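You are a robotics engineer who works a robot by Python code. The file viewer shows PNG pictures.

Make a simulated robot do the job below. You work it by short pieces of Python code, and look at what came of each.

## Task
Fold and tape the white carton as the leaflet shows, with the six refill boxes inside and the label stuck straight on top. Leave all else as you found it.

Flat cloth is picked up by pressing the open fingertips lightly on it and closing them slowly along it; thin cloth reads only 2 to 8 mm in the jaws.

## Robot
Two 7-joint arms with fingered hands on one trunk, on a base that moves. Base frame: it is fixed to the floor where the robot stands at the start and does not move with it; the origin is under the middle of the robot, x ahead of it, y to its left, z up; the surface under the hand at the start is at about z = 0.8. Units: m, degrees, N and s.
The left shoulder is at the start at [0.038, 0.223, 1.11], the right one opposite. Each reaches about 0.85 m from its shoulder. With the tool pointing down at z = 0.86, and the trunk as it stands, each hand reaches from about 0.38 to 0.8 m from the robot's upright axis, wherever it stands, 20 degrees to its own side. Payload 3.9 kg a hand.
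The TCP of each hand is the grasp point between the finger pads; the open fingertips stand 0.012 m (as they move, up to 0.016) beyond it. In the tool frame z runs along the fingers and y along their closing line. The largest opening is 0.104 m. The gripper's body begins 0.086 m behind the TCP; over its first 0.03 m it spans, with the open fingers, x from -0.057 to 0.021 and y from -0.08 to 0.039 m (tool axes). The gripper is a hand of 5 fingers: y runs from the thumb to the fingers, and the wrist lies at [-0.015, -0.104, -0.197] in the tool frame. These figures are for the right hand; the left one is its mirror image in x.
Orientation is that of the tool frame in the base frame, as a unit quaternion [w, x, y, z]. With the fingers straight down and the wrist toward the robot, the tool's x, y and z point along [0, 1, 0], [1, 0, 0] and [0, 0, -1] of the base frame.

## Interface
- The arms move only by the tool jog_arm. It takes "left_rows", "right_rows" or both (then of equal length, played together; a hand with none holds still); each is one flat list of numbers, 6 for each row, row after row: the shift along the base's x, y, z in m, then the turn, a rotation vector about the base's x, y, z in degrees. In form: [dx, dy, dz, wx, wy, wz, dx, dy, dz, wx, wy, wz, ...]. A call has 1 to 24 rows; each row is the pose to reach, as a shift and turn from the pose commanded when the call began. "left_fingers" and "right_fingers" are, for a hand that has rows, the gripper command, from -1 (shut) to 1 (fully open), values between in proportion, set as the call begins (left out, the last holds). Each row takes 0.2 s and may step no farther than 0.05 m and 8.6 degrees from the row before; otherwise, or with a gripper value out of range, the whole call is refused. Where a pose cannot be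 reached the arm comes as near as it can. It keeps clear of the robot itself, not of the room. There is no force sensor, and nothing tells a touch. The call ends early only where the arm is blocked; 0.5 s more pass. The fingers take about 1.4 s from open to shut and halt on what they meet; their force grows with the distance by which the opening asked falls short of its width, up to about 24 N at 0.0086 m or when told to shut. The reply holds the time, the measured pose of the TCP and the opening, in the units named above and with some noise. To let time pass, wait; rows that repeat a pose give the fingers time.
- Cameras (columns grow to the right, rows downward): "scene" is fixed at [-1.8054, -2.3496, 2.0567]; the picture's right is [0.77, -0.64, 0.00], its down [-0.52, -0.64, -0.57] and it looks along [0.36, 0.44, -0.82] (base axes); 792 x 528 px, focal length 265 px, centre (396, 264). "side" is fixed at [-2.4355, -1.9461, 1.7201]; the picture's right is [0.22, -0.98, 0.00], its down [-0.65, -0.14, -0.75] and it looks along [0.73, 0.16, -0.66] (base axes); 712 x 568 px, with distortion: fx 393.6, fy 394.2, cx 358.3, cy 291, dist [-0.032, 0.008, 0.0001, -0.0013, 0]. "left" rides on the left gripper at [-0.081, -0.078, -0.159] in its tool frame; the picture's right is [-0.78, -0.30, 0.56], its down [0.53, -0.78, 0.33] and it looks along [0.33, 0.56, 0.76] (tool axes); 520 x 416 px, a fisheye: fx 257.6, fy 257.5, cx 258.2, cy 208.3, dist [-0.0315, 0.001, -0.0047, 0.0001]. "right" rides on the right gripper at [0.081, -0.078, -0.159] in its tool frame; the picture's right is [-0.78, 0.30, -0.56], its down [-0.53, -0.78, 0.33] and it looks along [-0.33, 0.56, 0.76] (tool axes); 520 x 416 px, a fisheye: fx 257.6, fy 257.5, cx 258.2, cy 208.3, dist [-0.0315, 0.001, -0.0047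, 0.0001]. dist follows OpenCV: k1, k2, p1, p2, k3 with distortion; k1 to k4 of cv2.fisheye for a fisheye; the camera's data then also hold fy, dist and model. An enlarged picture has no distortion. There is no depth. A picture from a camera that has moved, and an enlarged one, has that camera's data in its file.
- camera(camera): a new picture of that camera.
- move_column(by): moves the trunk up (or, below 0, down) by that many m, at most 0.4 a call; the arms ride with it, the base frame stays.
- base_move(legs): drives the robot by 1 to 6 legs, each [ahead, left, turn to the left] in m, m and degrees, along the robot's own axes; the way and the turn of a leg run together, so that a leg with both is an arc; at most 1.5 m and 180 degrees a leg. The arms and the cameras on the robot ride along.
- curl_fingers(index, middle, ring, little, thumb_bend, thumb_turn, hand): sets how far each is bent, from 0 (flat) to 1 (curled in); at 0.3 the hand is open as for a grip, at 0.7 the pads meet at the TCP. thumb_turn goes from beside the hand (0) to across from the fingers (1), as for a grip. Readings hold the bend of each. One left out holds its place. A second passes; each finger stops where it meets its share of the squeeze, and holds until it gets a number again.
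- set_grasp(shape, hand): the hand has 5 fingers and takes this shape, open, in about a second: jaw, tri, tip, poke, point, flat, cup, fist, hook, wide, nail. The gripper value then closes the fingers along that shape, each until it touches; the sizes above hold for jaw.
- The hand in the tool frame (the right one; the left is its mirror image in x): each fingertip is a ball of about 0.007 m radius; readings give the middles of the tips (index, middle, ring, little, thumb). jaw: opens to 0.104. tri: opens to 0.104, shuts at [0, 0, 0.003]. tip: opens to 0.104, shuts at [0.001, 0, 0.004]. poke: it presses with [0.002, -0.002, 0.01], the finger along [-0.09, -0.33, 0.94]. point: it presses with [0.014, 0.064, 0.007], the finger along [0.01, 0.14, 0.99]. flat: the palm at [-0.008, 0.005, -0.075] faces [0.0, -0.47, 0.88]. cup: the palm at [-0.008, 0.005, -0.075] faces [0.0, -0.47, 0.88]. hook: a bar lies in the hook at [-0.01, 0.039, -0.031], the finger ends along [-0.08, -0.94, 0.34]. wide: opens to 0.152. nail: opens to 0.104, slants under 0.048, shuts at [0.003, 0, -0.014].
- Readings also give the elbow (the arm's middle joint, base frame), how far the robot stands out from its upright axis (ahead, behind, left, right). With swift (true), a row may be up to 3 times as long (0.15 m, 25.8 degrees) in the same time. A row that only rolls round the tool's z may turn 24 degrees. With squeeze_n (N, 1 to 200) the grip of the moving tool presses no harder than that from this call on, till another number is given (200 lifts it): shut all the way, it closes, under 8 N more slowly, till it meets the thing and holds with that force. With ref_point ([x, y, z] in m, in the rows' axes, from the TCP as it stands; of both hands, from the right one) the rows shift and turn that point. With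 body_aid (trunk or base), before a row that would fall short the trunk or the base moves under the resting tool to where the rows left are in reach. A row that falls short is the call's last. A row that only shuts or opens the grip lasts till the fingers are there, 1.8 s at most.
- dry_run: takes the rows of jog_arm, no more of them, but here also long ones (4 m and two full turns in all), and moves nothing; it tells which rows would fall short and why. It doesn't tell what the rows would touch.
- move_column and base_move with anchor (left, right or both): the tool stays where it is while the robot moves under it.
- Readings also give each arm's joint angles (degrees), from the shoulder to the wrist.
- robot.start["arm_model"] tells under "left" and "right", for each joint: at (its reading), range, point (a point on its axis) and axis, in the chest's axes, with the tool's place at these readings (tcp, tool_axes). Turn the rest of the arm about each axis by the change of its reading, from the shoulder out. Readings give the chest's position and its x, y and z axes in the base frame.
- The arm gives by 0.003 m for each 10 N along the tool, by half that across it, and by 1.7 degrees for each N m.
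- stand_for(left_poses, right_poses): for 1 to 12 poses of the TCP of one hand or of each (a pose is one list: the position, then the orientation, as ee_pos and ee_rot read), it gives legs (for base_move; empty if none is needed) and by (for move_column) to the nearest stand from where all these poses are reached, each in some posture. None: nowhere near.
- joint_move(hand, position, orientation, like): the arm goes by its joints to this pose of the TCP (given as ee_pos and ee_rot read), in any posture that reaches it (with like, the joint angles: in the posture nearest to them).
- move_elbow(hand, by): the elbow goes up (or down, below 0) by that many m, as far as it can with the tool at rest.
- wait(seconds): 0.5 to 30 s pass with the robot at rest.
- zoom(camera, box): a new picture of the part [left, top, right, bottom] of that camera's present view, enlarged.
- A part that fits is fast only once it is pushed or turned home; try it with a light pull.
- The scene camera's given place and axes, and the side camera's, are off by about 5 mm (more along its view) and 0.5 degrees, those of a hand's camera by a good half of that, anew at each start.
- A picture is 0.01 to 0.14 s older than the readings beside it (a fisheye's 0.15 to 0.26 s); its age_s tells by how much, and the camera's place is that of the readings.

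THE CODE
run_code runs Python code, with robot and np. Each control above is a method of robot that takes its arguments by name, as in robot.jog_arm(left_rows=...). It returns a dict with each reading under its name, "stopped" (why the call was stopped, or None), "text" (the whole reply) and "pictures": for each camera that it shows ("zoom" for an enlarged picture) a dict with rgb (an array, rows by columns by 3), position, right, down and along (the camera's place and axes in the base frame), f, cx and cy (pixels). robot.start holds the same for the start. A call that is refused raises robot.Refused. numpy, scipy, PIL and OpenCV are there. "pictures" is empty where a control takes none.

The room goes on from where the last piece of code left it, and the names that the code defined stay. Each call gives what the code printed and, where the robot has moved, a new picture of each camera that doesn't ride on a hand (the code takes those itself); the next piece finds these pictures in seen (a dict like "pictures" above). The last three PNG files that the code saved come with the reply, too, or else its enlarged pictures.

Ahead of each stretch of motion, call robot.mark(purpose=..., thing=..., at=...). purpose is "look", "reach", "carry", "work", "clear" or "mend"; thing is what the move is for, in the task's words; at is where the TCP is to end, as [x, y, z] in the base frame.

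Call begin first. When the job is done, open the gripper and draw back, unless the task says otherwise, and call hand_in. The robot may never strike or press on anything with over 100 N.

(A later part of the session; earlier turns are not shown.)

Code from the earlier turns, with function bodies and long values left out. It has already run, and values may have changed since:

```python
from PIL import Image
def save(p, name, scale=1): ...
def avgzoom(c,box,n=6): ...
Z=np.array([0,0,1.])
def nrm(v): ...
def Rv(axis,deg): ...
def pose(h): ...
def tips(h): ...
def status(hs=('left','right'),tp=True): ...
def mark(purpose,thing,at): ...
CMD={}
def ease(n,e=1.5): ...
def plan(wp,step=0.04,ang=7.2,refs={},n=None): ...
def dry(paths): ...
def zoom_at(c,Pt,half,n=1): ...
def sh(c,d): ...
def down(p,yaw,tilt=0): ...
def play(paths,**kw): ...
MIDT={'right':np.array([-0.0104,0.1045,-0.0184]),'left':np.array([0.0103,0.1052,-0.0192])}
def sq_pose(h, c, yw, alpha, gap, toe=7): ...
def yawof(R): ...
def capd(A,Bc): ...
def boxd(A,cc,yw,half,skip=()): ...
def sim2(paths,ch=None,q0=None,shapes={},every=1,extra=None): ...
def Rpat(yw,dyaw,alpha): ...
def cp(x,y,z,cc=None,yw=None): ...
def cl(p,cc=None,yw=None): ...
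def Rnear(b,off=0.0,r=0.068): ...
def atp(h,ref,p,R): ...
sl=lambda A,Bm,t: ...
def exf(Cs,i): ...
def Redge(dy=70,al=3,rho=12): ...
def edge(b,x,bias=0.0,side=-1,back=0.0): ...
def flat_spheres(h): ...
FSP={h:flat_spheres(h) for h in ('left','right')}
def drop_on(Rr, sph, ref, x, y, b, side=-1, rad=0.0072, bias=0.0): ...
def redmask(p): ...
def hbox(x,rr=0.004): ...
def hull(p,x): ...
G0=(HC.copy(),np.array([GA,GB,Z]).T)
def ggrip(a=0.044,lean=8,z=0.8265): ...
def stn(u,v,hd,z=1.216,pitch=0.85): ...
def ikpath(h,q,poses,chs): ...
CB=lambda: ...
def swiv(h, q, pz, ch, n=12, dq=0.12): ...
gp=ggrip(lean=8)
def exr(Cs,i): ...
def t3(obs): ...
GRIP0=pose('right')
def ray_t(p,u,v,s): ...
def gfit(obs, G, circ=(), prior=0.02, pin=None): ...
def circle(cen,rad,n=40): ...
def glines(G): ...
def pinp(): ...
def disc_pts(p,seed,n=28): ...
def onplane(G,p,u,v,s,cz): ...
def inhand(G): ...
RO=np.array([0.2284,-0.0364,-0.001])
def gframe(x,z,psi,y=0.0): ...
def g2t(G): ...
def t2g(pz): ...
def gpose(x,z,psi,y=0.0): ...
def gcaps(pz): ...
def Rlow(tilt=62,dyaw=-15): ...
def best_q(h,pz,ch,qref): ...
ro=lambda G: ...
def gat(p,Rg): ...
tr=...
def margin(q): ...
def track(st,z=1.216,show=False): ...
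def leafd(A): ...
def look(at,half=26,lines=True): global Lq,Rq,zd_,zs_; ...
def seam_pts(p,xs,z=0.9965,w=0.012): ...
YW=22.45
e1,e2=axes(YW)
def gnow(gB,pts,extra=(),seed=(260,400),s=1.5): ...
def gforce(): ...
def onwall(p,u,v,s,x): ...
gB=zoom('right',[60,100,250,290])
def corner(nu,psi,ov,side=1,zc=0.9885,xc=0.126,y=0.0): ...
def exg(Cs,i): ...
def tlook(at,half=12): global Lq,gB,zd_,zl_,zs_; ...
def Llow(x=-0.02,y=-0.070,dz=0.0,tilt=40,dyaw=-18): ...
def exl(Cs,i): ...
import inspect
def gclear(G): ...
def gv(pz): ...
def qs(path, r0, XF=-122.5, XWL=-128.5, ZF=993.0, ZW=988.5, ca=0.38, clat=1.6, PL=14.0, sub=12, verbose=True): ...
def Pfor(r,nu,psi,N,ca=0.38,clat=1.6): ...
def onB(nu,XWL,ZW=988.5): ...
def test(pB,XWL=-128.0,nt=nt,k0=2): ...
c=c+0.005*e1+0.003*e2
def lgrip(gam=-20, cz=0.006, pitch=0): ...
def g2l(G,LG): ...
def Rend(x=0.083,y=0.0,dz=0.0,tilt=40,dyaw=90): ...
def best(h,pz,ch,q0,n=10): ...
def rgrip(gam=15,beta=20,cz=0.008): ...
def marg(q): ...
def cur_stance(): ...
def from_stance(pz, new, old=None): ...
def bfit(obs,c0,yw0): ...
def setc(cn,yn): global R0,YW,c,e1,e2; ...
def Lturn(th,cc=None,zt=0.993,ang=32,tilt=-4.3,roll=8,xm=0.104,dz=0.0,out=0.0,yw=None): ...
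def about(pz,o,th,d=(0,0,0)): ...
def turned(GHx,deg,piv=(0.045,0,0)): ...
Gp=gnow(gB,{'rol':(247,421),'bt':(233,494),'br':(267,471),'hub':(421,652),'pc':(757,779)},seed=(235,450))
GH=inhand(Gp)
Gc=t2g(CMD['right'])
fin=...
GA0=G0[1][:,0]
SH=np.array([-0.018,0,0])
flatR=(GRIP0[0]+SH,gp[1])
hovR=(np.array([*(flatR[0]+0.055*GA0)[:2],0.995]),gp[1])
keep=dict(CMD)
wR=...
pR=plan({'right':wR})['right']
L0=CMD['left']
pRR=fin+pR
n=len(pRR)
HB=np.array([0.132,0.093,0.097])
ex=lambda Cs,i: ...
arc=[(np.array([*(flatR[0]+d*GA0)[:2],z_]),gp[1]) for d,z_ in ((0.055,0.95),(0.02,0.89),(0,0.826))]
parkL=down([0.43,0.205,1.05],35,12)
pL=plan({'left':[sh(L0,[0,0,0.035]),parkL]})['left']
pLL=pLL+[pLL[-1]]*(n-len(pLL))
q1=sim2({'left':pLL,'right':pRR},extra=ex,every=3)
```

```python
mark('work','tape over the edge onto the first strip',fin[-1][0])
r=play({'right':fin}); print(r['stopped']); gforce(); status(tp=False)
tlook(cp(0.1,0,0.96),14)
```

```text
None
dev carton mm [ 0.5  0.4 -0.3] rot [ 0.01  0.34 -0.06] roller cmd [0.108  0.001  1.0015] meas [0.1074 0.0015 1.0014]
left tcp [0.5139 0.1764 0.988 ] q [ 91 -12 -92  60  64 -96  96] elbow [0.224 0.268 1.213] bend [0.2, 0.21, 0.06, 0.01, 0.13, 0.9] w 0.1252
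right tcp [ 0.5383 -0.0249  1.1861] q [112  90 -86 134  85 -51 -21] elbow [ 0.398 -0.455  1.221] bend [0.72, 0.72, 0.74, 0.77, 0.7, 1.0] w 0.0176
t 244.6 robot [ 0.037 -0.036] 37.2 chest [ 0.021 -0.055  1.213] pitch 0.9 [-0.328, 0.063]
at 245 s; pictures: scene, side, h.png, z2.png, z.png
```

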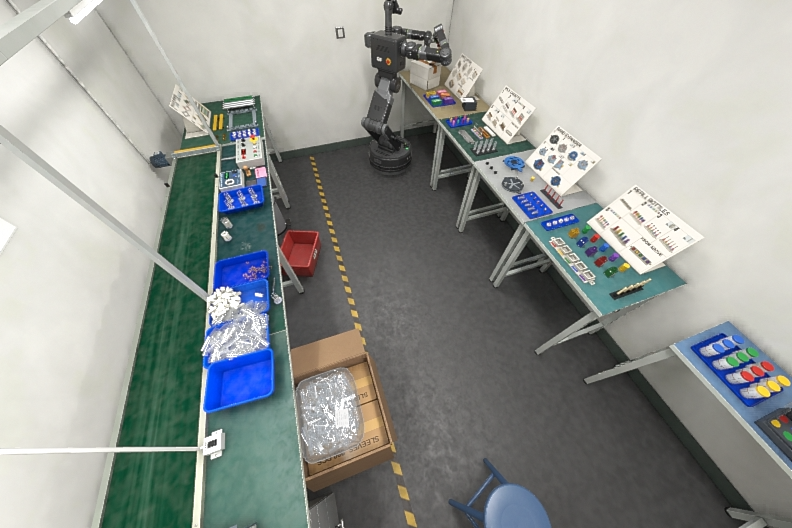

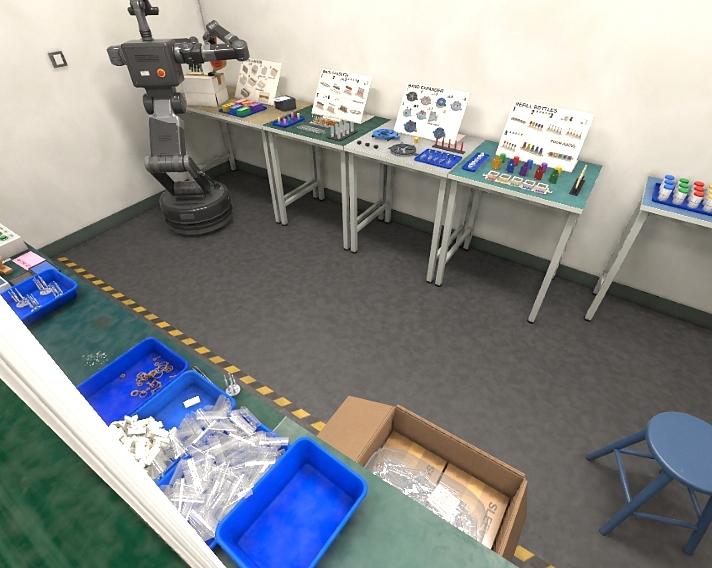

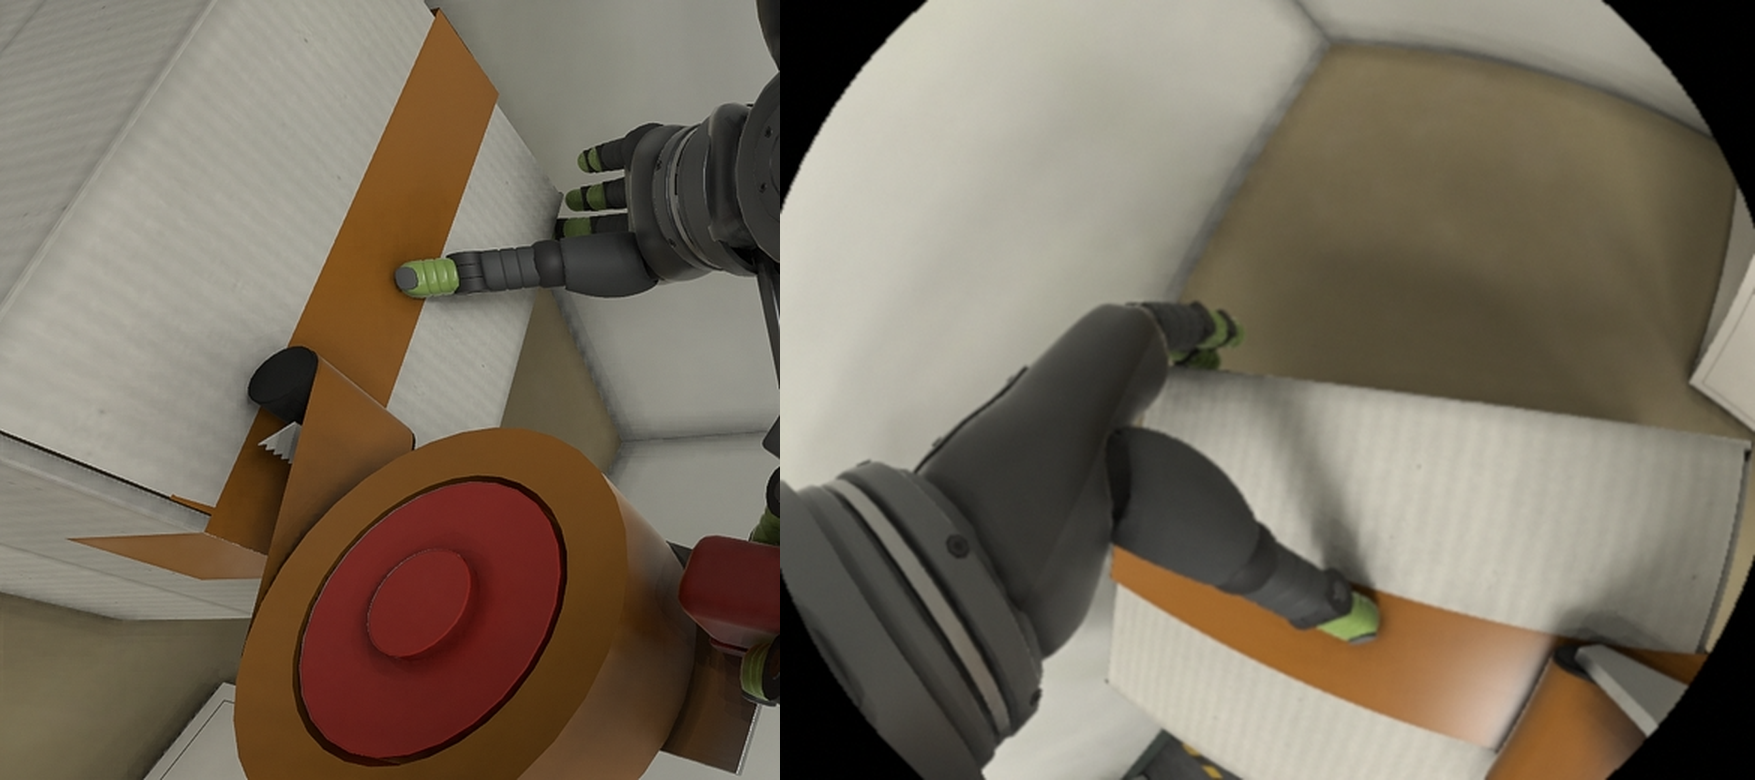

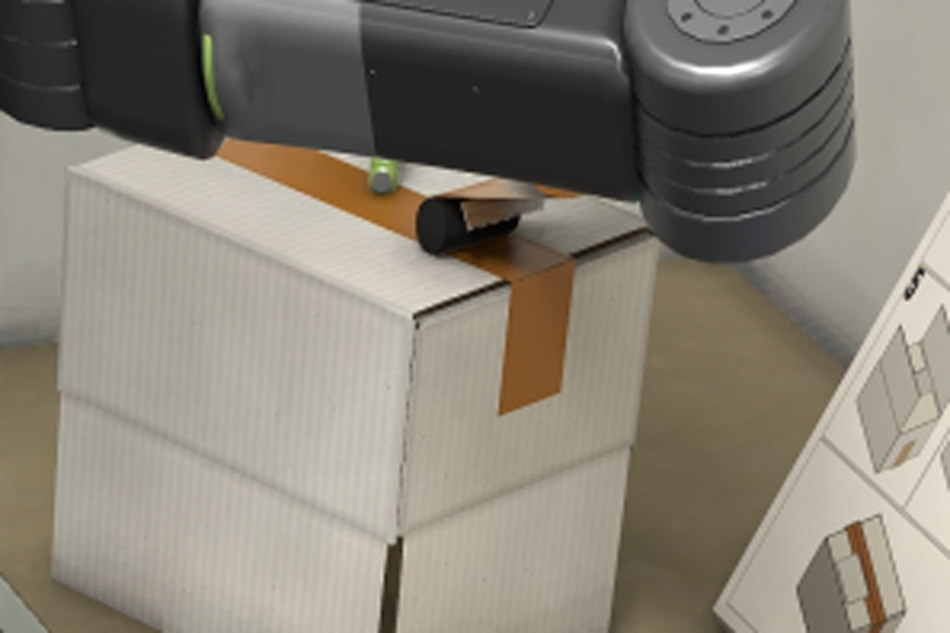

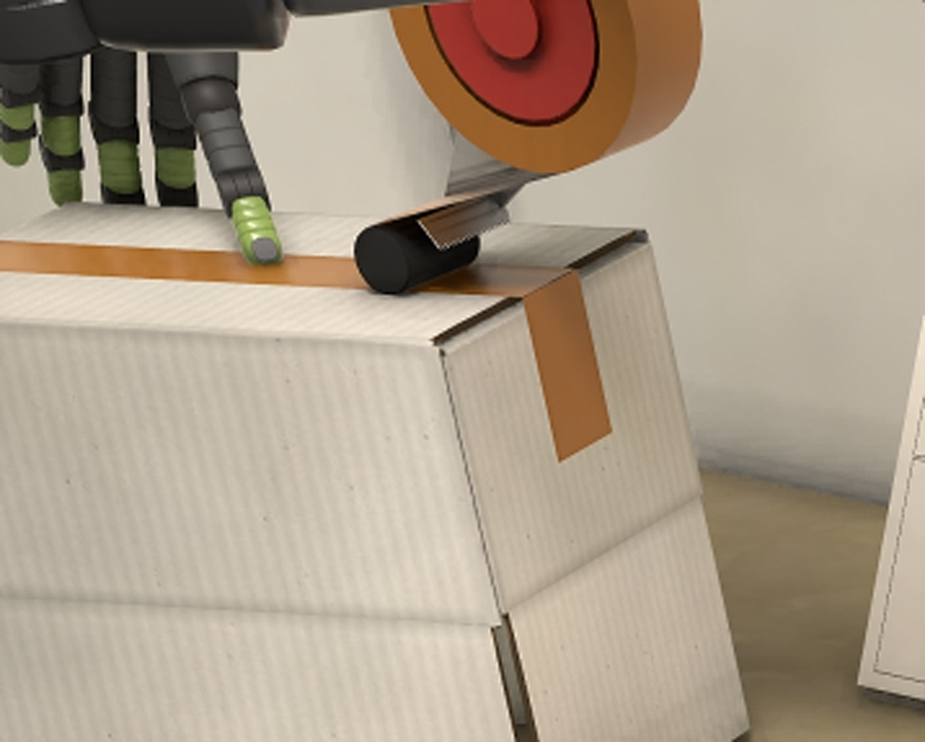

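```python
zq=avgzoom('right',[66,170,126,230],4)
im=np.asarray(zq['rgb']).astype(float); im=np.clip((im/255)**0.6*255,0,255).astype(np.uint8)
Image.fromarray(im).resize((1040,1040),Image.LANCZOS).save('a.png')
zq=zoom_at('side',cp(0.115,0,1.0),4.5,4); save(zq,'b.png',1.4)
Gp=gnow(gB,{'rol':(283,376),'bt':(258,445),'br':(295,423),'hub':(417,604),'pc':(740,774)},seed=(240,420))
```

```text
res [0.3 0.3 0.2 0.6 0.5] [ 0.  -0.3 -0.3  0.  -0.   0.1  0.1 -0.  -0.3 -0.5 -0.1 -0.2 -0.2  0.1 -0.2 -0.1 -0. ]
turn in hand [ 3.4  0.7 -4.5] roller [0.0913 0.0014 1.0044] axes [[-0.204, 0.015, -0.979], [0.977, -0.06, -0.205], [-0.062, -0.998, -0.002]]
at 245 s; pictures: a.png, b.png
```

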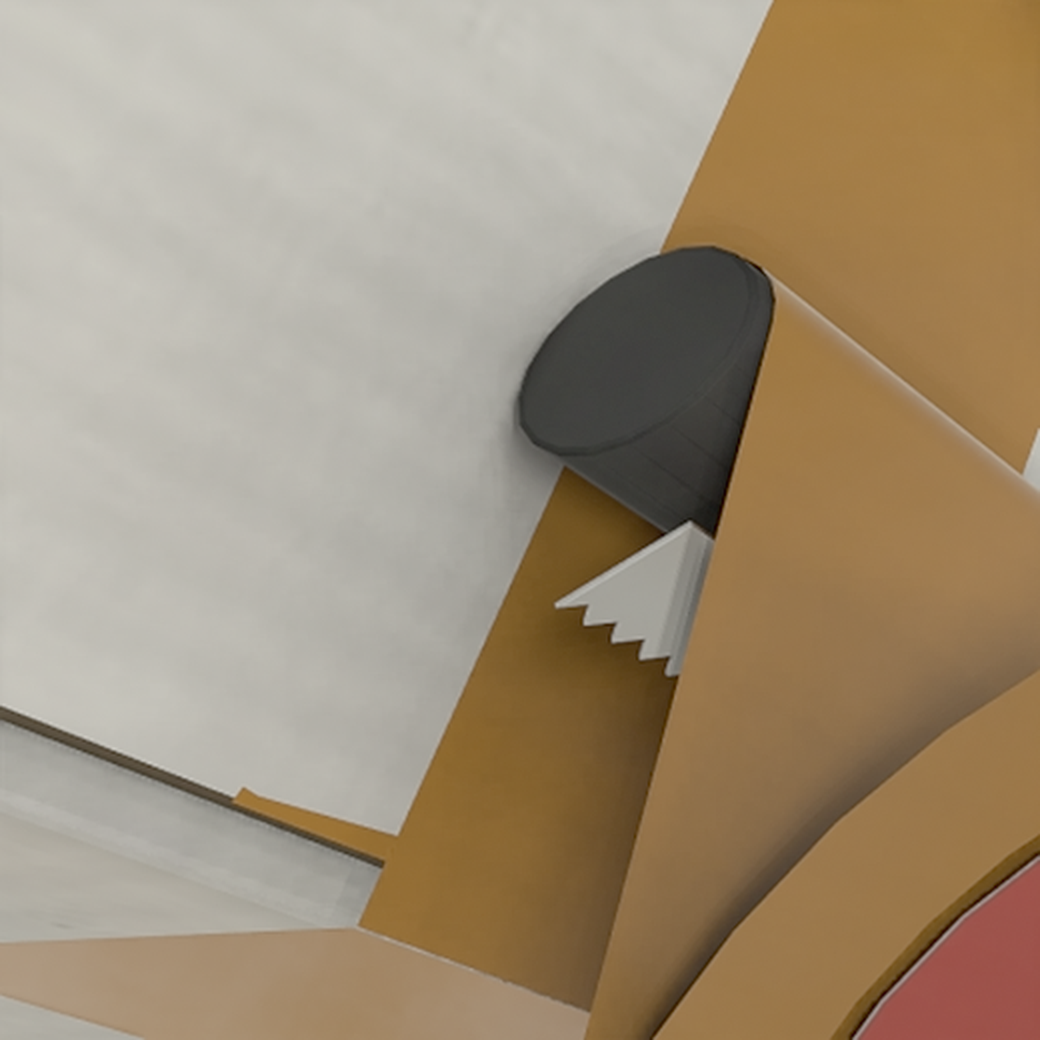

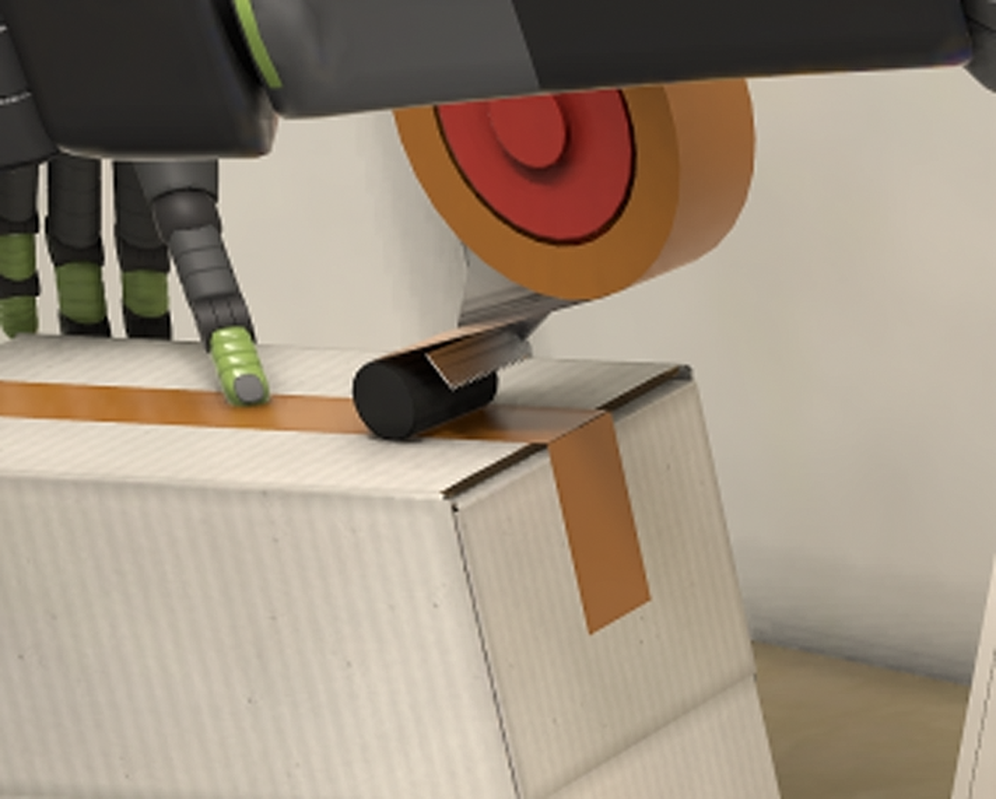

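```python
GH=inhand(Gp); RT_=GH[0]+GH[1]@RO
cutp=[gpose(0.0915,1.0035,ps,0.003) for ps in (-17,-24.5,-32,-39.5,-46,-51,-54.5)]
for i,t in enumerate((0.5,)):
    pr_=cutp[i][0]+cutp[i][1]@RT_; Rr=sl(CMD['right'][1],cutp[i][1],0.7); cutp[i]=(pr_-Rr@RT_,Rr)
mark('work','cut the tape with the blade',cutp[-1][0])
r=play({'right':cutp}); print(r['stopped']); gforce(); status(tp=False)
tlook(cp(0.1,0,0.98),10)
zq=avgzoom('right',[76,160,136,220],4)
im=np.asarray(zq['rgb']).astype(float); im=np.clip((im/255)**0.6*255,0,255).astype(np.uint8)
Image.fromarray(im).resize((900,900),Image.LANCZOS).save('a.png')
```

```text
None
dev carton mm [1.6 0.2 0.5] rot [ 0.06  0.43 -0.24] roller cmd [0.0915 0.003  1.0035] meas [0.0924 0.004  1.0052]
left tcp [0.5136 0.1763 0.9881] q [ 91 -12 -92  60  63 -96  96] elbow [0.221 0.268 1.211] bend [0.2, 0.21, 0.06, 0.01, 0.13, 0.89] w 0.1251
right tcp [ 0.5834 -0.1241  1.0971] q [ 139  126 -133  115  151  -38  -98] elbow [ 0.266 -0.492  1.07 ] bend [0.72, 0.72, 0.74, 0.77, 0.7, 1.0] w 0.0177
t 246.9 robot [ 0.037 -0.036] 37.2 chest [ 0.021 -0.056  1.213] pitch 0.9 [-0.328, 0.063]
at 247 s; pictures: scene, side, z2.png, z.png, a.png
```

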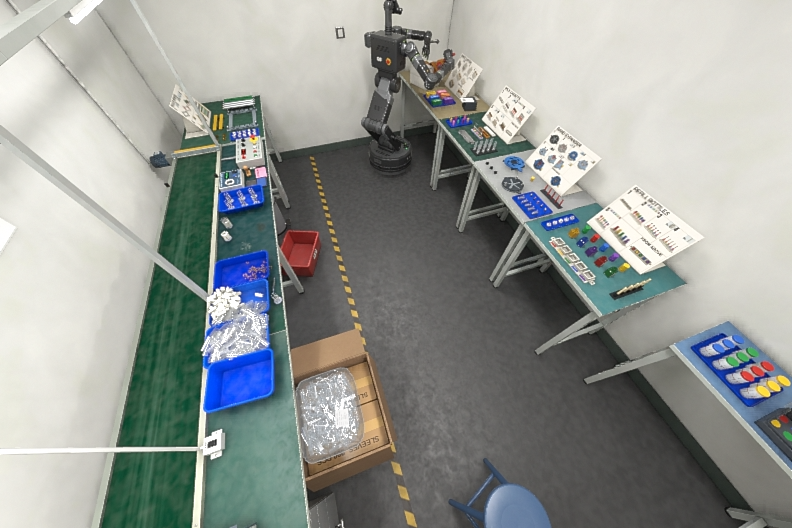

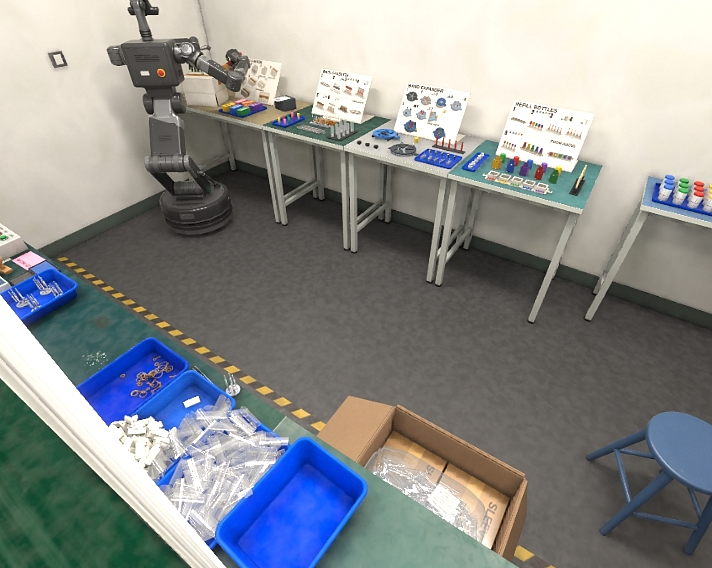

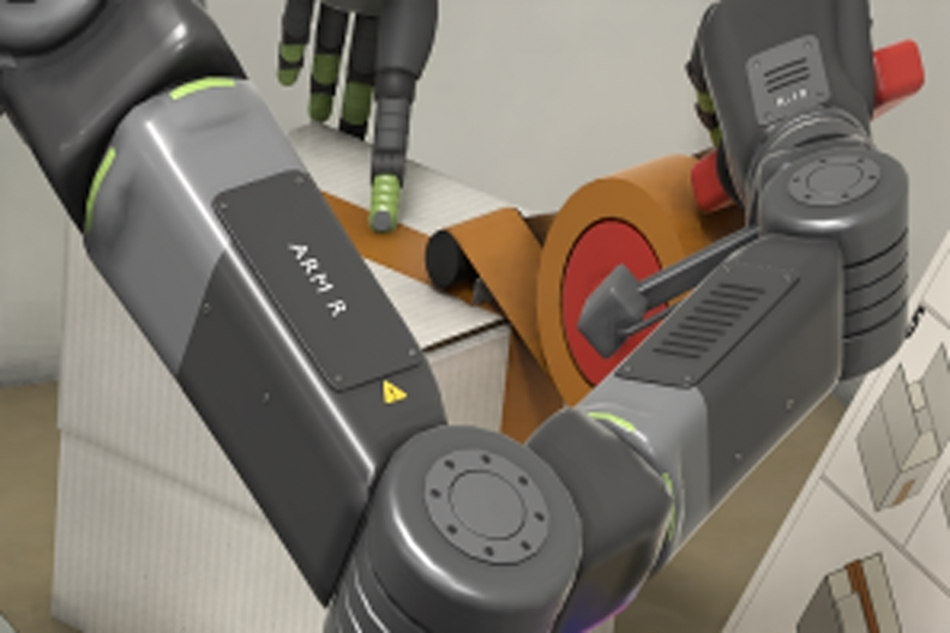

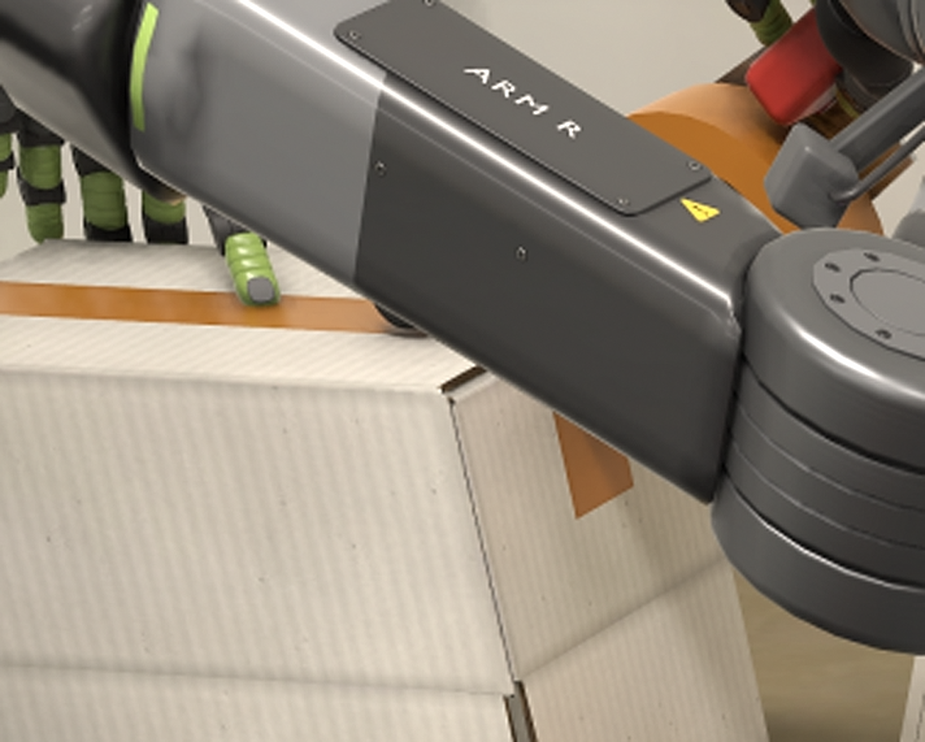

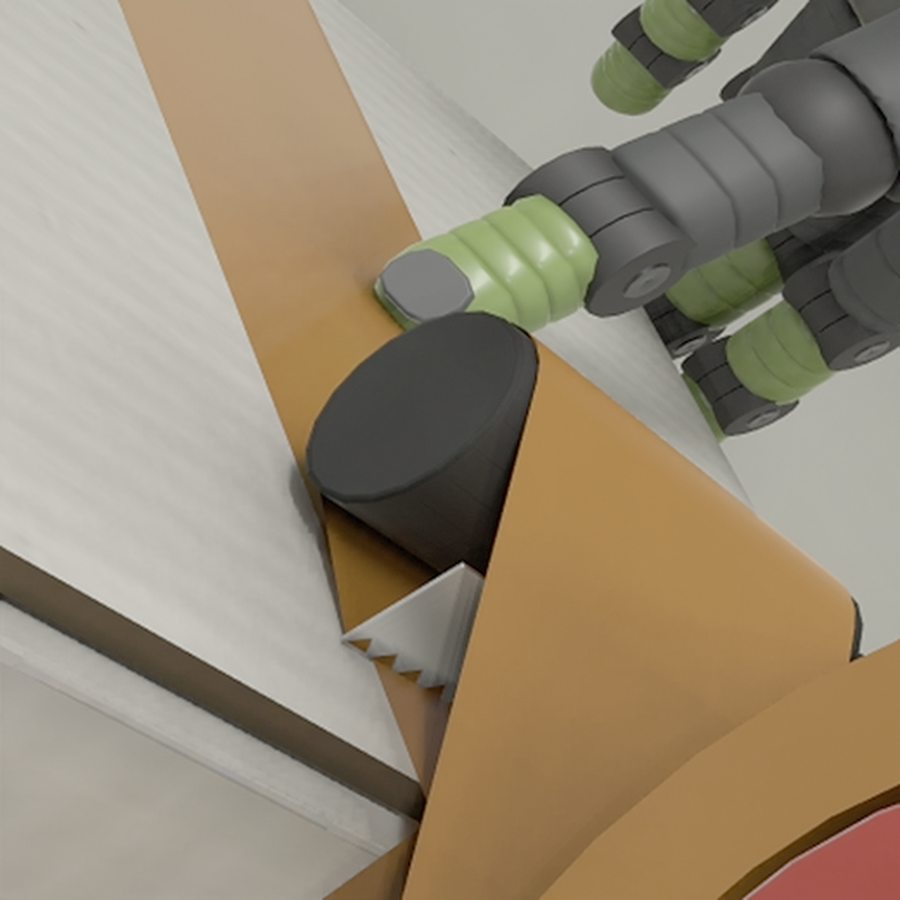

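```python
Gp=gnow(gB,{'rol':(283,376),'bt':(258,445),'br':(295,423),'hub':(417,604),'pc':(740,774)},seed=(240,420)) if False else Gp
R1=CMD['right']
wR=[sh(R1,[0.002,-0.004,0.03]),(np.array([0.64,-0.09,1.17]),sl(R1[1],hovR[1],0.3)),(np.array([0.69,0.04,1.165]),sl(R1[1],hovR[1],0.66)),(np.array([0.738,0.185,1.07]),sl(R1[1],hovR[1],0.94)),hovR]
pRR=plan({'right':wR})['right']; n=len(pRR)
L0=CMD['left']; pL=plan({'left':[sh(L0,[0,0,0.04]),parkL]})['left']; pLL=pL+[pL[-1]]*(n-len(pL)); print(n,len(pL))
q1=sim2({'left':pLL,'right':pRR},extra=ex,every=2)
r=dry({'left':pLL,'right':pRR})
```

```text
18 8
0 l [ 91 -13 -92  59  64 -97  96] e0.000 el[0.22 0.26 1.22] r [ 138  124 -130  116  151  -38  -95] e0.000 el[ 0.27 -0.5   1.08]  | 0.162 cam-fing ((np.float64(0.09), 'thumb', 'roller'), (-0.005, 'fing'), (-0.004, 'neck'), (0.167, 'thumb'), np.float64(0.16261710415114003))
2 l [ 96  -6 -90  73  63 -98  96] e0.000 el[0.21 0.29 1.24] r [ 126  115 -116  118  146  -26  -76] e0.000 el[ 0.3  -0.51  1.14]  | 0.159 cam-fing ((np.float64(0.1), 'thumb', 'roller'), (0.041, 'fing'), (0.042, 'neck'), (0.193, 'thumb'), np.float64(0.1689915836019298))
4 l [ 97   3 -92  93  57 -95  98] e0.000 el[0.18 0.34 1.25] r [ 91 106 -86 120 122 -13 -36] e0.000 el[ 0.33 -0.51  1.21]  | 0.197 cam-palm ((np.float64(0.121), 'cam', 'roller'), (0.045, 'thumb'), (0.055, 'neck'), (0.196, 'thumb'), np.float64(0.1594565784646056))
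6 l [ 98  12 -95 109  49 -90  98] e0.000 el[0.14 0.38 1.25] r [ 71  96 -61 119  68 -25  29] e0.000 el[ 0.38 -0.48  1.23]  | 0.185 cam-cam ((np.float64(0.158), 'palm', 'roller'), (0.042, 'thumb'), (0.05, 'roll'), (0.18, 'thumb'), np.float64(0.14675758445029335))
8 l [ 98  14 -96 112  47 -89  98] e0.000 el[0.14 0.39 1.25] r [ 75  77 -58 113  57 -52  44] e0.000 el[ 0.45 -0.41  1.2 ]  | 0.151 cam-cam ((np.float64(0.161), 'fing', 'neck'), (0.042, 'thumb'), (0.049, 'roll'), (0.159, 'thumb'), np.float64(0.13640744448178724))
10 l [ 98  14 -96 112  47 -89  98] e0.000 el[0.14 0.39 1.25] r [ 81  58 -59 100  52 -70  50] e0.000 el[ 0.5  -0.31  1.19]  | 0.160 cam-cam ((np.float64(0.147), 'palm', 'roll'), (0.042, 'thumb'), (0.063, 'roll'), (0.158, 'thumb'), np.float64(0.1369189909865957))
12 l [ 98  14 -96 112  47 -89  98] e0.000 el[0.14 0.39 1.25] r [ 83  42 -63  82  48 -76  55] e0.000 el[ 0.51 -0.22  1.19]  | 0.166 cam-fore ((np.float64(0.144), 'fing', 'roll'), (0.042, 'thumb'), (0.07, 'roll'), (0.15, 'thumb'), np.float64(0.12399685303743607))
14 l [ 98  14 -96 112  47 -89  98] e0.000 el[0.14 0.39 1.25] r [ 83  29 -66  63  46 -74  56] e0.000 el[ 0.51 -0.15  1.18]  | 0.141 cam-fore ((np.float64(0.163), 'fing', 'roll'), (0.042, 'thumb'), (0.09, 'roll'), (0.149, 'thumb'), np.float64(0.13528144258143218))
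16 l [ 98  14 -96 112  47 -89  98] e0.000 el[0.14 0.39 1.25] r [ 82  17 -67  43  45 -67  55] e0.000 el[ 0.49 -0.08  1.17]  | 0.096 cam-elbow ((np.float64(0.198), 'fing', 'roll'), (0.042, 'thumb'), (0.114, 'roll'), (0.115, 'elbow'), np.float64(0.14666534525390482))
17 l [ 98  14 -96 112  47 -89  98] e0.000 el[0.14 0.39 1.25] r [ 82  15 -68  38  45 -65  54] e0.000 el[ 0.48 -0.07  1.17]  | 0.081 cam-elbow ((np.float64(0.206), 'fing', 'roll'), (0.042, 'thumb'), (0.118, 'roll'), (0.109, 'elbow'), np.float64(0.1500528017739126))
dry: every row is in reach
at 247 s; pictures: scene, side
```

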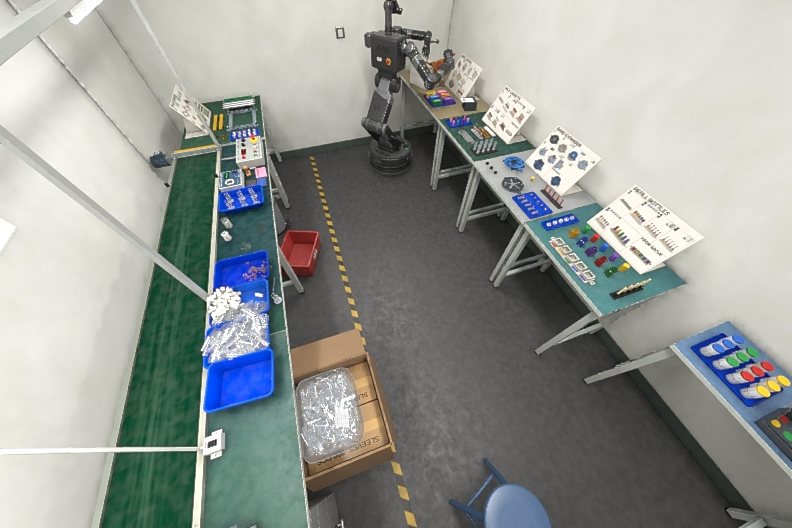

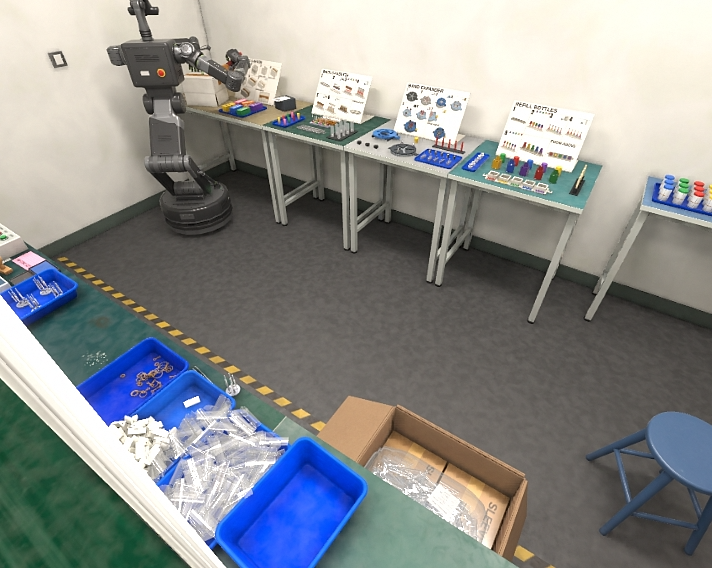

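```python
w1=gpose(0.085,1.045,-33,0.01)
wR=[sh(R1,[0.002,-0.002,0.02]),w1,(np.array([0.635,-0.03,1.19]),sl(w1[1],hovR[1],0.35)),(np.array([0.69,0.07,1.16]),sl(w1[1],hovR[1],0.68)),(np.array([0.738,0.19,1.065]),sl(w1[1],hovR[1],0.95)),hovR]
pRR=plan({'right':wR})['right']; n=len(pRR); pLL=pL+[pL[-1]]*(n-len(pL)); print(n)
q1=sim2({'left':pLL,'right':pRR},extra=ex,every=2)
mark('carry','tape gun back to its place',hovR[0])
r=play({'left':pLL,'right':pRR}); print(r['stopped']); status()
tlook(np.array([0.62,0.17,0.92]),22)
```

```text
21
0 l [ 91 -13 -92  59  64 -97  96] e0.000 el[0.22 0.26 1.22] r [ 138  124 -130  116  151  -38  -95] e0.000 el[ 0.27 -0.5   1.08]  | 0.161 cam-fing ((np.float64(0.089), 'thumb', 'roller'), (-0.005, 'fing'), (-0.005, 'neck'), (0.166, 'thumb'), np.float64(0.16109261980541012))
2 l [ 96  -6 -90  73  63 -98  96] e0.000 el[0.21 0.29 1.24] r [ 125  114 -112  122  141  -33  -79] e0.000 el[ 0.3  -0.51  1.14]  | 0.128 cam-fing ((np.float64(0.099), 'thumb', 'roller'), (0.041, 'fing'), (0.027, 'neck'), (0.191, 'thumb'), np.float64(0.18665778007756537))
4 l [ 97   3 -92  93  57 -95  98] e0.000 el[0.18 0.34 1.25] r [111 103 -92 125 115 -32 -50] e0.000 el[ 0.34 -0.5   1.19]  | 0.113 cam-fing ((np.float64(0.106), 'cam', 'roll'), (0.045, 'thumb'), (0.027, 'neck'), (0.197, 'thumb'), np.float64(0.19566472832529475))
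6 l [ 98  12 -95 109  49 -90  98] e0.000 el[0.14 0.38 1.25] r [106  96 -87 124  93 -33 -17] e0.000 el[ 0.37 -0.48  1.21]  | 0.179 cam-palm ((np.float64(0.144), 'cam', 'roll'), (0.042, 'thumb'), (0.033, 'neck'), (0.193, 'thumb'), np.float64(0.18285076209009793))
8 l [ 98  14 -96 112  47 -89  98] e0.000 el[0.14 0.39 1.25] r [106  90 -87 121  77 -40   8] e0.000 el[ 0.4  -0.46  1.22]  | 0.173 cam-cam ((np.float64(0.147), 'fing', 'roller'), (0.042, 'thumb'), (0.041, 'neck'), (0.189, 'thumb'), np.float64(0.16918460090589701))
10 l [ 98  14 -96 112  47 -89  98] e0.000 el[0.14 0.39 1.25] r [106  79 -87 115  67 -50  29] e0.000 el[ 0.44 -0.41  1.23]  | 0.144 cam-cam ((np.float64(0.143), 'fing', 'roller'), (0.042, 'thumb'), (0.048, 'neck'), (0.176, 'thumb'), np.float64(0.15402865258492018))
12 l [ 98  14 -96 112  47 -89  98] e0.000 el[0.14 0.39 1.25] r [105  65 -88 105  61 -59  45] e0.000 el[ 0.48 -0.35  1.25]  | 0.136 cam-cam ((np.float64(0.146), 'palm', 'roll'), (0.042, 'thumb'), (0.049, 'roll'), (0.16, 'thumb'), np.float64(0.14318076543667263))
14 l [ 98  14 -96 112  47 -89  98] e0.000 el[0.14 0.39 1.25] r [102  51 -90  90  61 -65  56] e0.000 el[ 0.51 -0.27  1.26]  | 0.170 cam-cam ((np.float64(0.137), 'fing', 'roll'), (0.042, 'thumb'), (0.056, 'roll'), (0.153, 'thumb'), np.float64(0.13482250080913627))
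16 l [ 98  14 -96 112  47 -89  98] e0.000 el[0.14 0.39 1.25] r [ 98  37 -91  72  62 -66  62] e0.000 el[ 0.51 -0.19  1.25]  | 0.162 cam-fore ((np.float64(0.147), 'fing', 'roll'), (0.042, 'thumb'), (0.074, 'roll'), (0.147, 'thumb'), np.float64(0.13300120745559632))
18 l [ 98  14 -96 112  47 -89  98] e0.000 el[0.14 0.39 1.25] r [ 93  24 -92  52  63 -63  62] e0.000 el[ 0.5  -0.12  1.22]  | 0.129 cam-fore ((np.float64(0.18), 'fing', 'roll'), (0.042, 'thumb'), (0.103, 'roll'), (0.152, 'thumb'), np.float64(0.14086802046678787))
20 l [ 98  14 -96 112  47 -89  98] e0.000 el[0.14 0.39 1.25] r [ 89  16 -91  38  64 -59  59] e0.000 el[ 0.48 -0.07  1.2 ]  | 0.086 cam-elbow ((np.float64(0.206), 'fing', 'roll'), (0.042, 'thumb'), (0.118, 'roll'), (0.142, 'elbow'), np.float64(0.1500528017739126))
None
left tcp [0.4308 0.2051 1.0496] q [ 99  13 -97 112  46 -90  99] elbow [0.138 0.387 1.258] bend [0.2, 0.2, 0.06, 0.01, 0.33, 0.86] w 0.115
   tips [[0.4927, 0.24, 1.0686], [0.4859, 0.2559, 1.0658], [0.4829, 0.2798, 1.0864], [0.4552, 0.2853, 1.0983], [0.3983, 0.1583, 1.036]]
right tcp [0.7532 0.2372 0.9944] q [ 90  18 -93  40  65 -58  60] elbow [ 0.488 -0.075  1.205] bend [0.72, 0.72, 0.74, 0.77, 0.7, 1.0] w 0.0183
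   tips [[0.7519, 0.2483, 0.9961], [0.7602, 0.226, 0.993], [0.7581, 0.2107, 0.9978], [0.7546, 0.1959, 1.0098], [0.7274, 0.2275, 0.9894]]
t 252.2 robot [ 0.037 -0.036] 37.2 chest [ 0.022 -0.051  1.217] pitch 1.0 [-0.328, 0.063]
at 252 s; pictures: scene, side, h.png, z2.png, z.png
```

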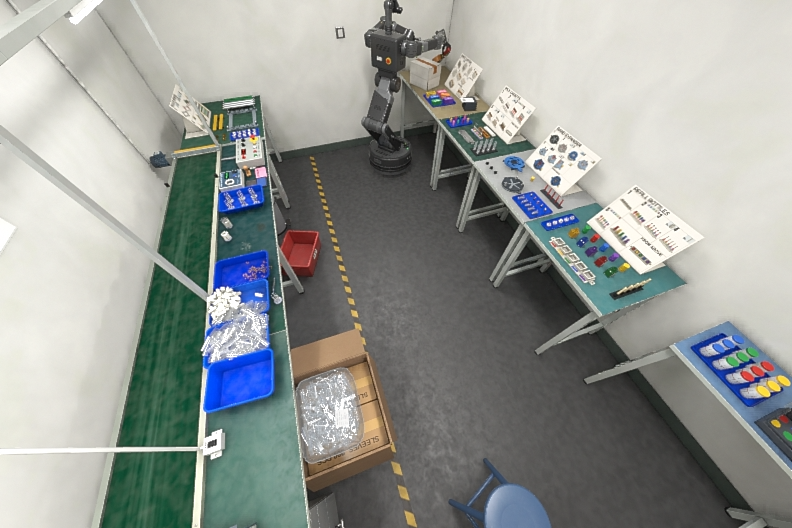

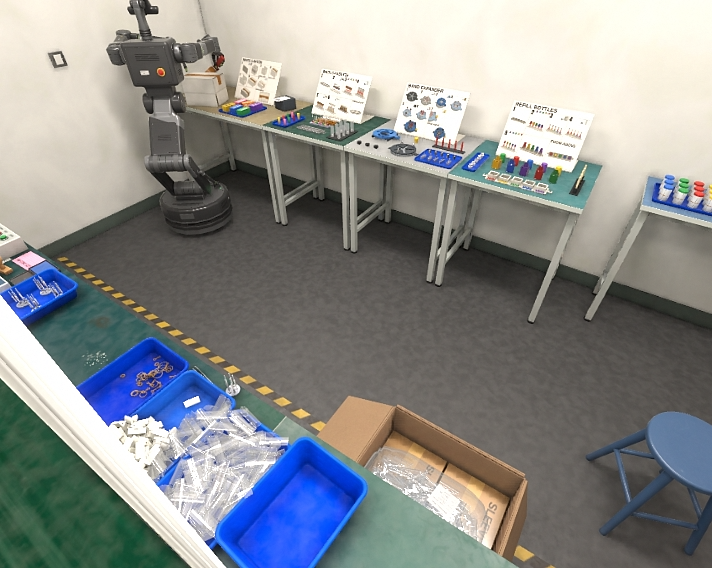

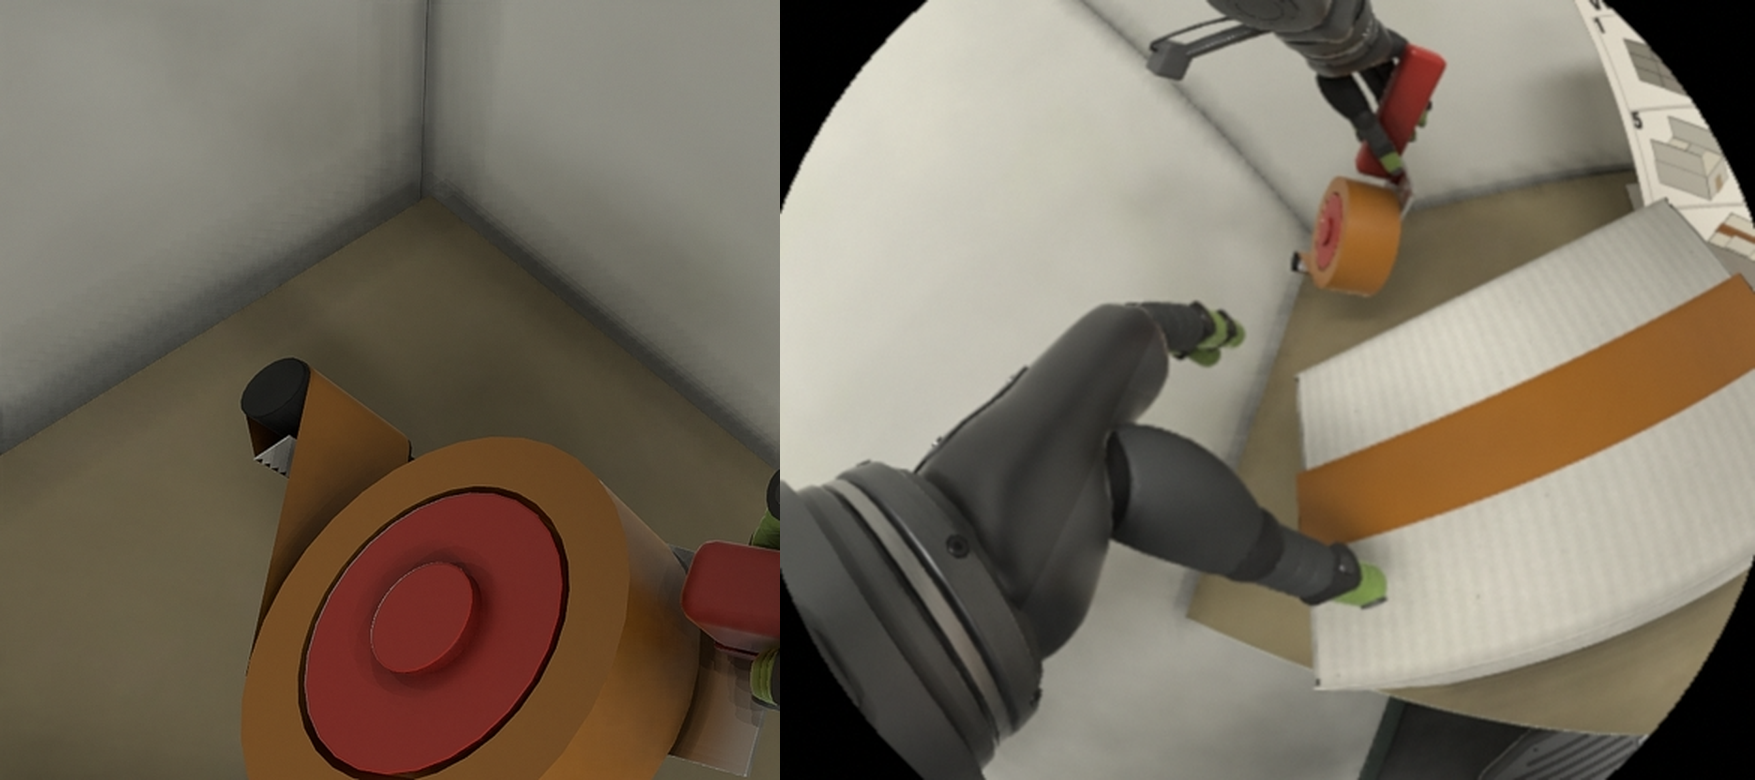

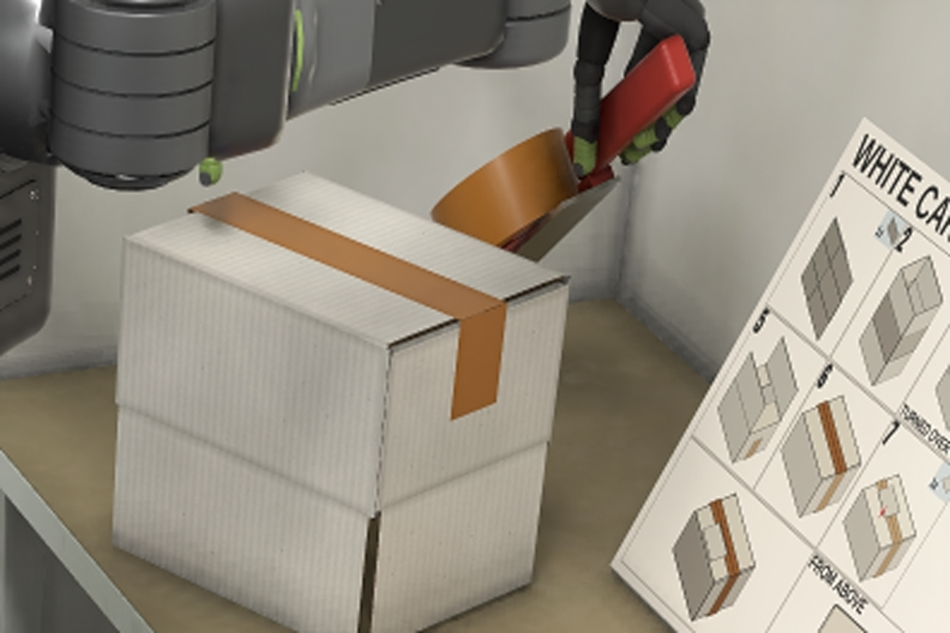

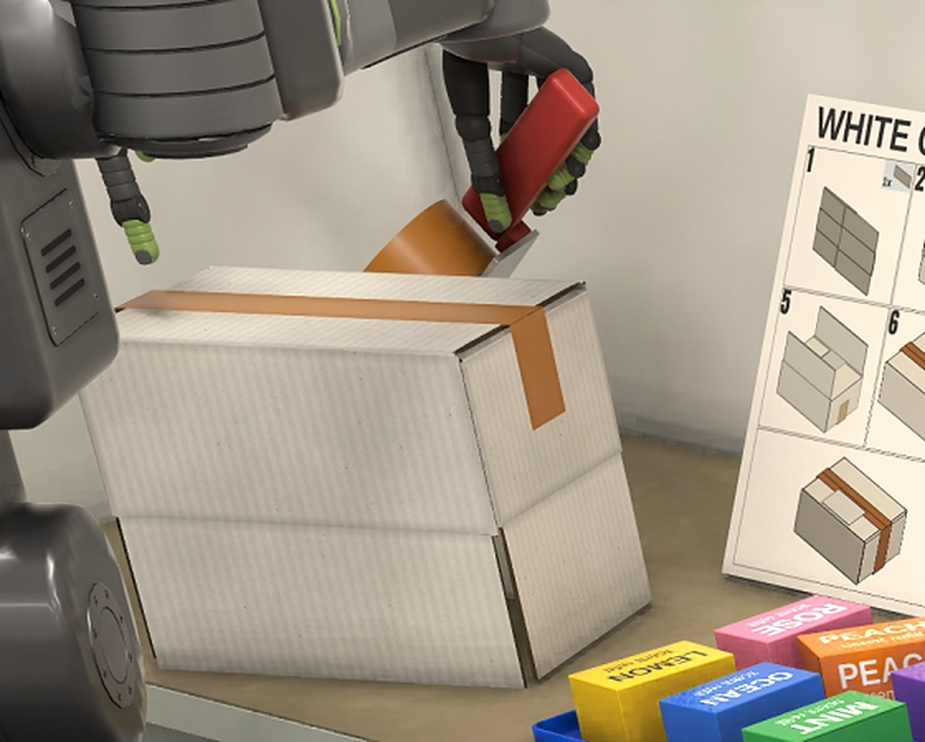

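```python
Gp=gnow(gB,{'rol':(275,387),'bt':(254,458),'br':(290,436),'hub':(421,617),'pc':(745,777)},seed=(240,425))
GH=inhand(Gp); RT_=GH[0]+GH[1]@RO
print('gun axes (table)',Gp[1].T.round(3).tolist(),'yaw of b',np.degrees(np.arctan2(-Gp[1][1,1],-Gp[1][0,1])).round(1))
low=np.array([[0.2284+0.013*np.cos(t),-0.0364+0.013*np.sin(t),-0.0305] for t in np.linspace(-1.5,1.5,7)]+[[0.22,-0.008,-0.0305]])
W=Gp[0]+low@Gp[1].T; k=W[:,2].argmin(); print('lowest',W[k].round(4),'at rest',(G0[0]+G0[1]@low[k]).round(4))
print('tips in gun',((tips('right')-Gp[0])@Gp[1]).round(4).tolist())
```

```text
res [0.4 0.3 0.3 0.4 0.3] [ 0.3 -0.4 -0.1 -0.2 -0.2 -0.1  0.2  0.1  0.1 -0.3 -0.2  0.1 -0.4 -0.1 -0.1  0.2 -0. ]
turn in hand [-1.7  0.   0.9] roller [-0.1615  0.3466  0.8813] axes [[-0.756, 0.125, -0.643], [-0.064, -0.991, -0.118], [-0.652, -0.048, 0.757]]
gun axes (table) [[-0.157, 0.75, -0.643], [-0.947, -0.3, -0.118], [-0.281, 0.59, 0.757]] yaw of b 17.6
lowest [0.7483 0.3825 0.8506] at rest [0.7768 0.3873 0.8   ]
tips in gun [[0.0467, -0.0168, -0.0005], [0.0306, -0.0176, -0.0183], [0.0164, -0.0116, -0.0232], [-0.0018, -0.0053, -0.0218], [0.0393, 0.0134, -0.011]]
at 252 s; pictures: none, as the robot has not moved
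```

```python
p0,Rr0=CMD['right']; Rn=Rv(Z,-5)@Rr0; lt=pose('right')[1].T@(W[k]-pose('right')[0])
con=np.array([0.767,0.385,0.80]); td=(con-Rn@lt+[0,0,-0.001],Rn); print('touch-down TCP',td[0].round(4))
d0=td[0]-con; rad=np.linalg.norm(d0); hd_=nrm(d0*[1,1,0]); a0=np.arcsin(d0[2]/rad); a1=np.arcsin(0.027/rad)
s_=ease(9)[0]; arc=[(con+rad*(np.cos(a)*hd_+np.sin(a)*Z),Rn) for a in a0+(a1-a0)*np.array(s_)]
dn=[(p0*0.45+td[0]*0.55+[0,0,0.002],sl(Rr0,Rn,0.7)),sh(td,[0,0,0.007]),td]
print('end',arc[-1][0].round(4))
q1=sim2({'right':dn+arc},every=2,extra=lambda Cs,i:boxd(Cs['right'],cp(0,0,0.897),YW,HB))
r=dry({'right':dn+arc})
```

```text
touch-down TCP [0.7594 0.2394 0.9424]
end [0.7564 0.1832 0.827 ]
0 r [ 87  15 -94  35  64 -57  63] e0.000 el[ 0.48 -0.06  1.19]  | 0.076 cam-elbow (0.131, 'elbow')
2 r [ 84  12 -94  30  63 -54  63] e0.000 el[ 0.47 -0.05  1.18]  | 0.061 cam-elbow (0.112, 'fore')
4 r [ 83  16 -95  36  62 -54  67] e0.000 el[ 0.48 -0.07  1.17]  | 0.083 cam-elbow (0.098, 'fore')
6 r [ 81  19 -97  41  59 -51  70] e0.000 el[ 0.49 -0.09  1.16]  | 0.105 cam-elbow (0.072, 'fore')
8 r [ 78  21 -97  41  58 -48  72] e0.000 el[ 0.49 -0.1   1.15]  | 0.115 cam-elbow (0.044, 'fore')
10 r [ 75  20 -98  38  57 -45  72] e0.000 el[ 0.48 -0.1   1.13]  | 0.116 cam-elbow (0.017, 'fore')
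11 r [ 75  19 -98  37  57 -44  72] e0.000 el[ 0.48 -0.09  1.13]  | 0.114 cam-elbow (0.011, 'fore')
dry: every row is in reach
at 252 s; pictures: scene, side
```

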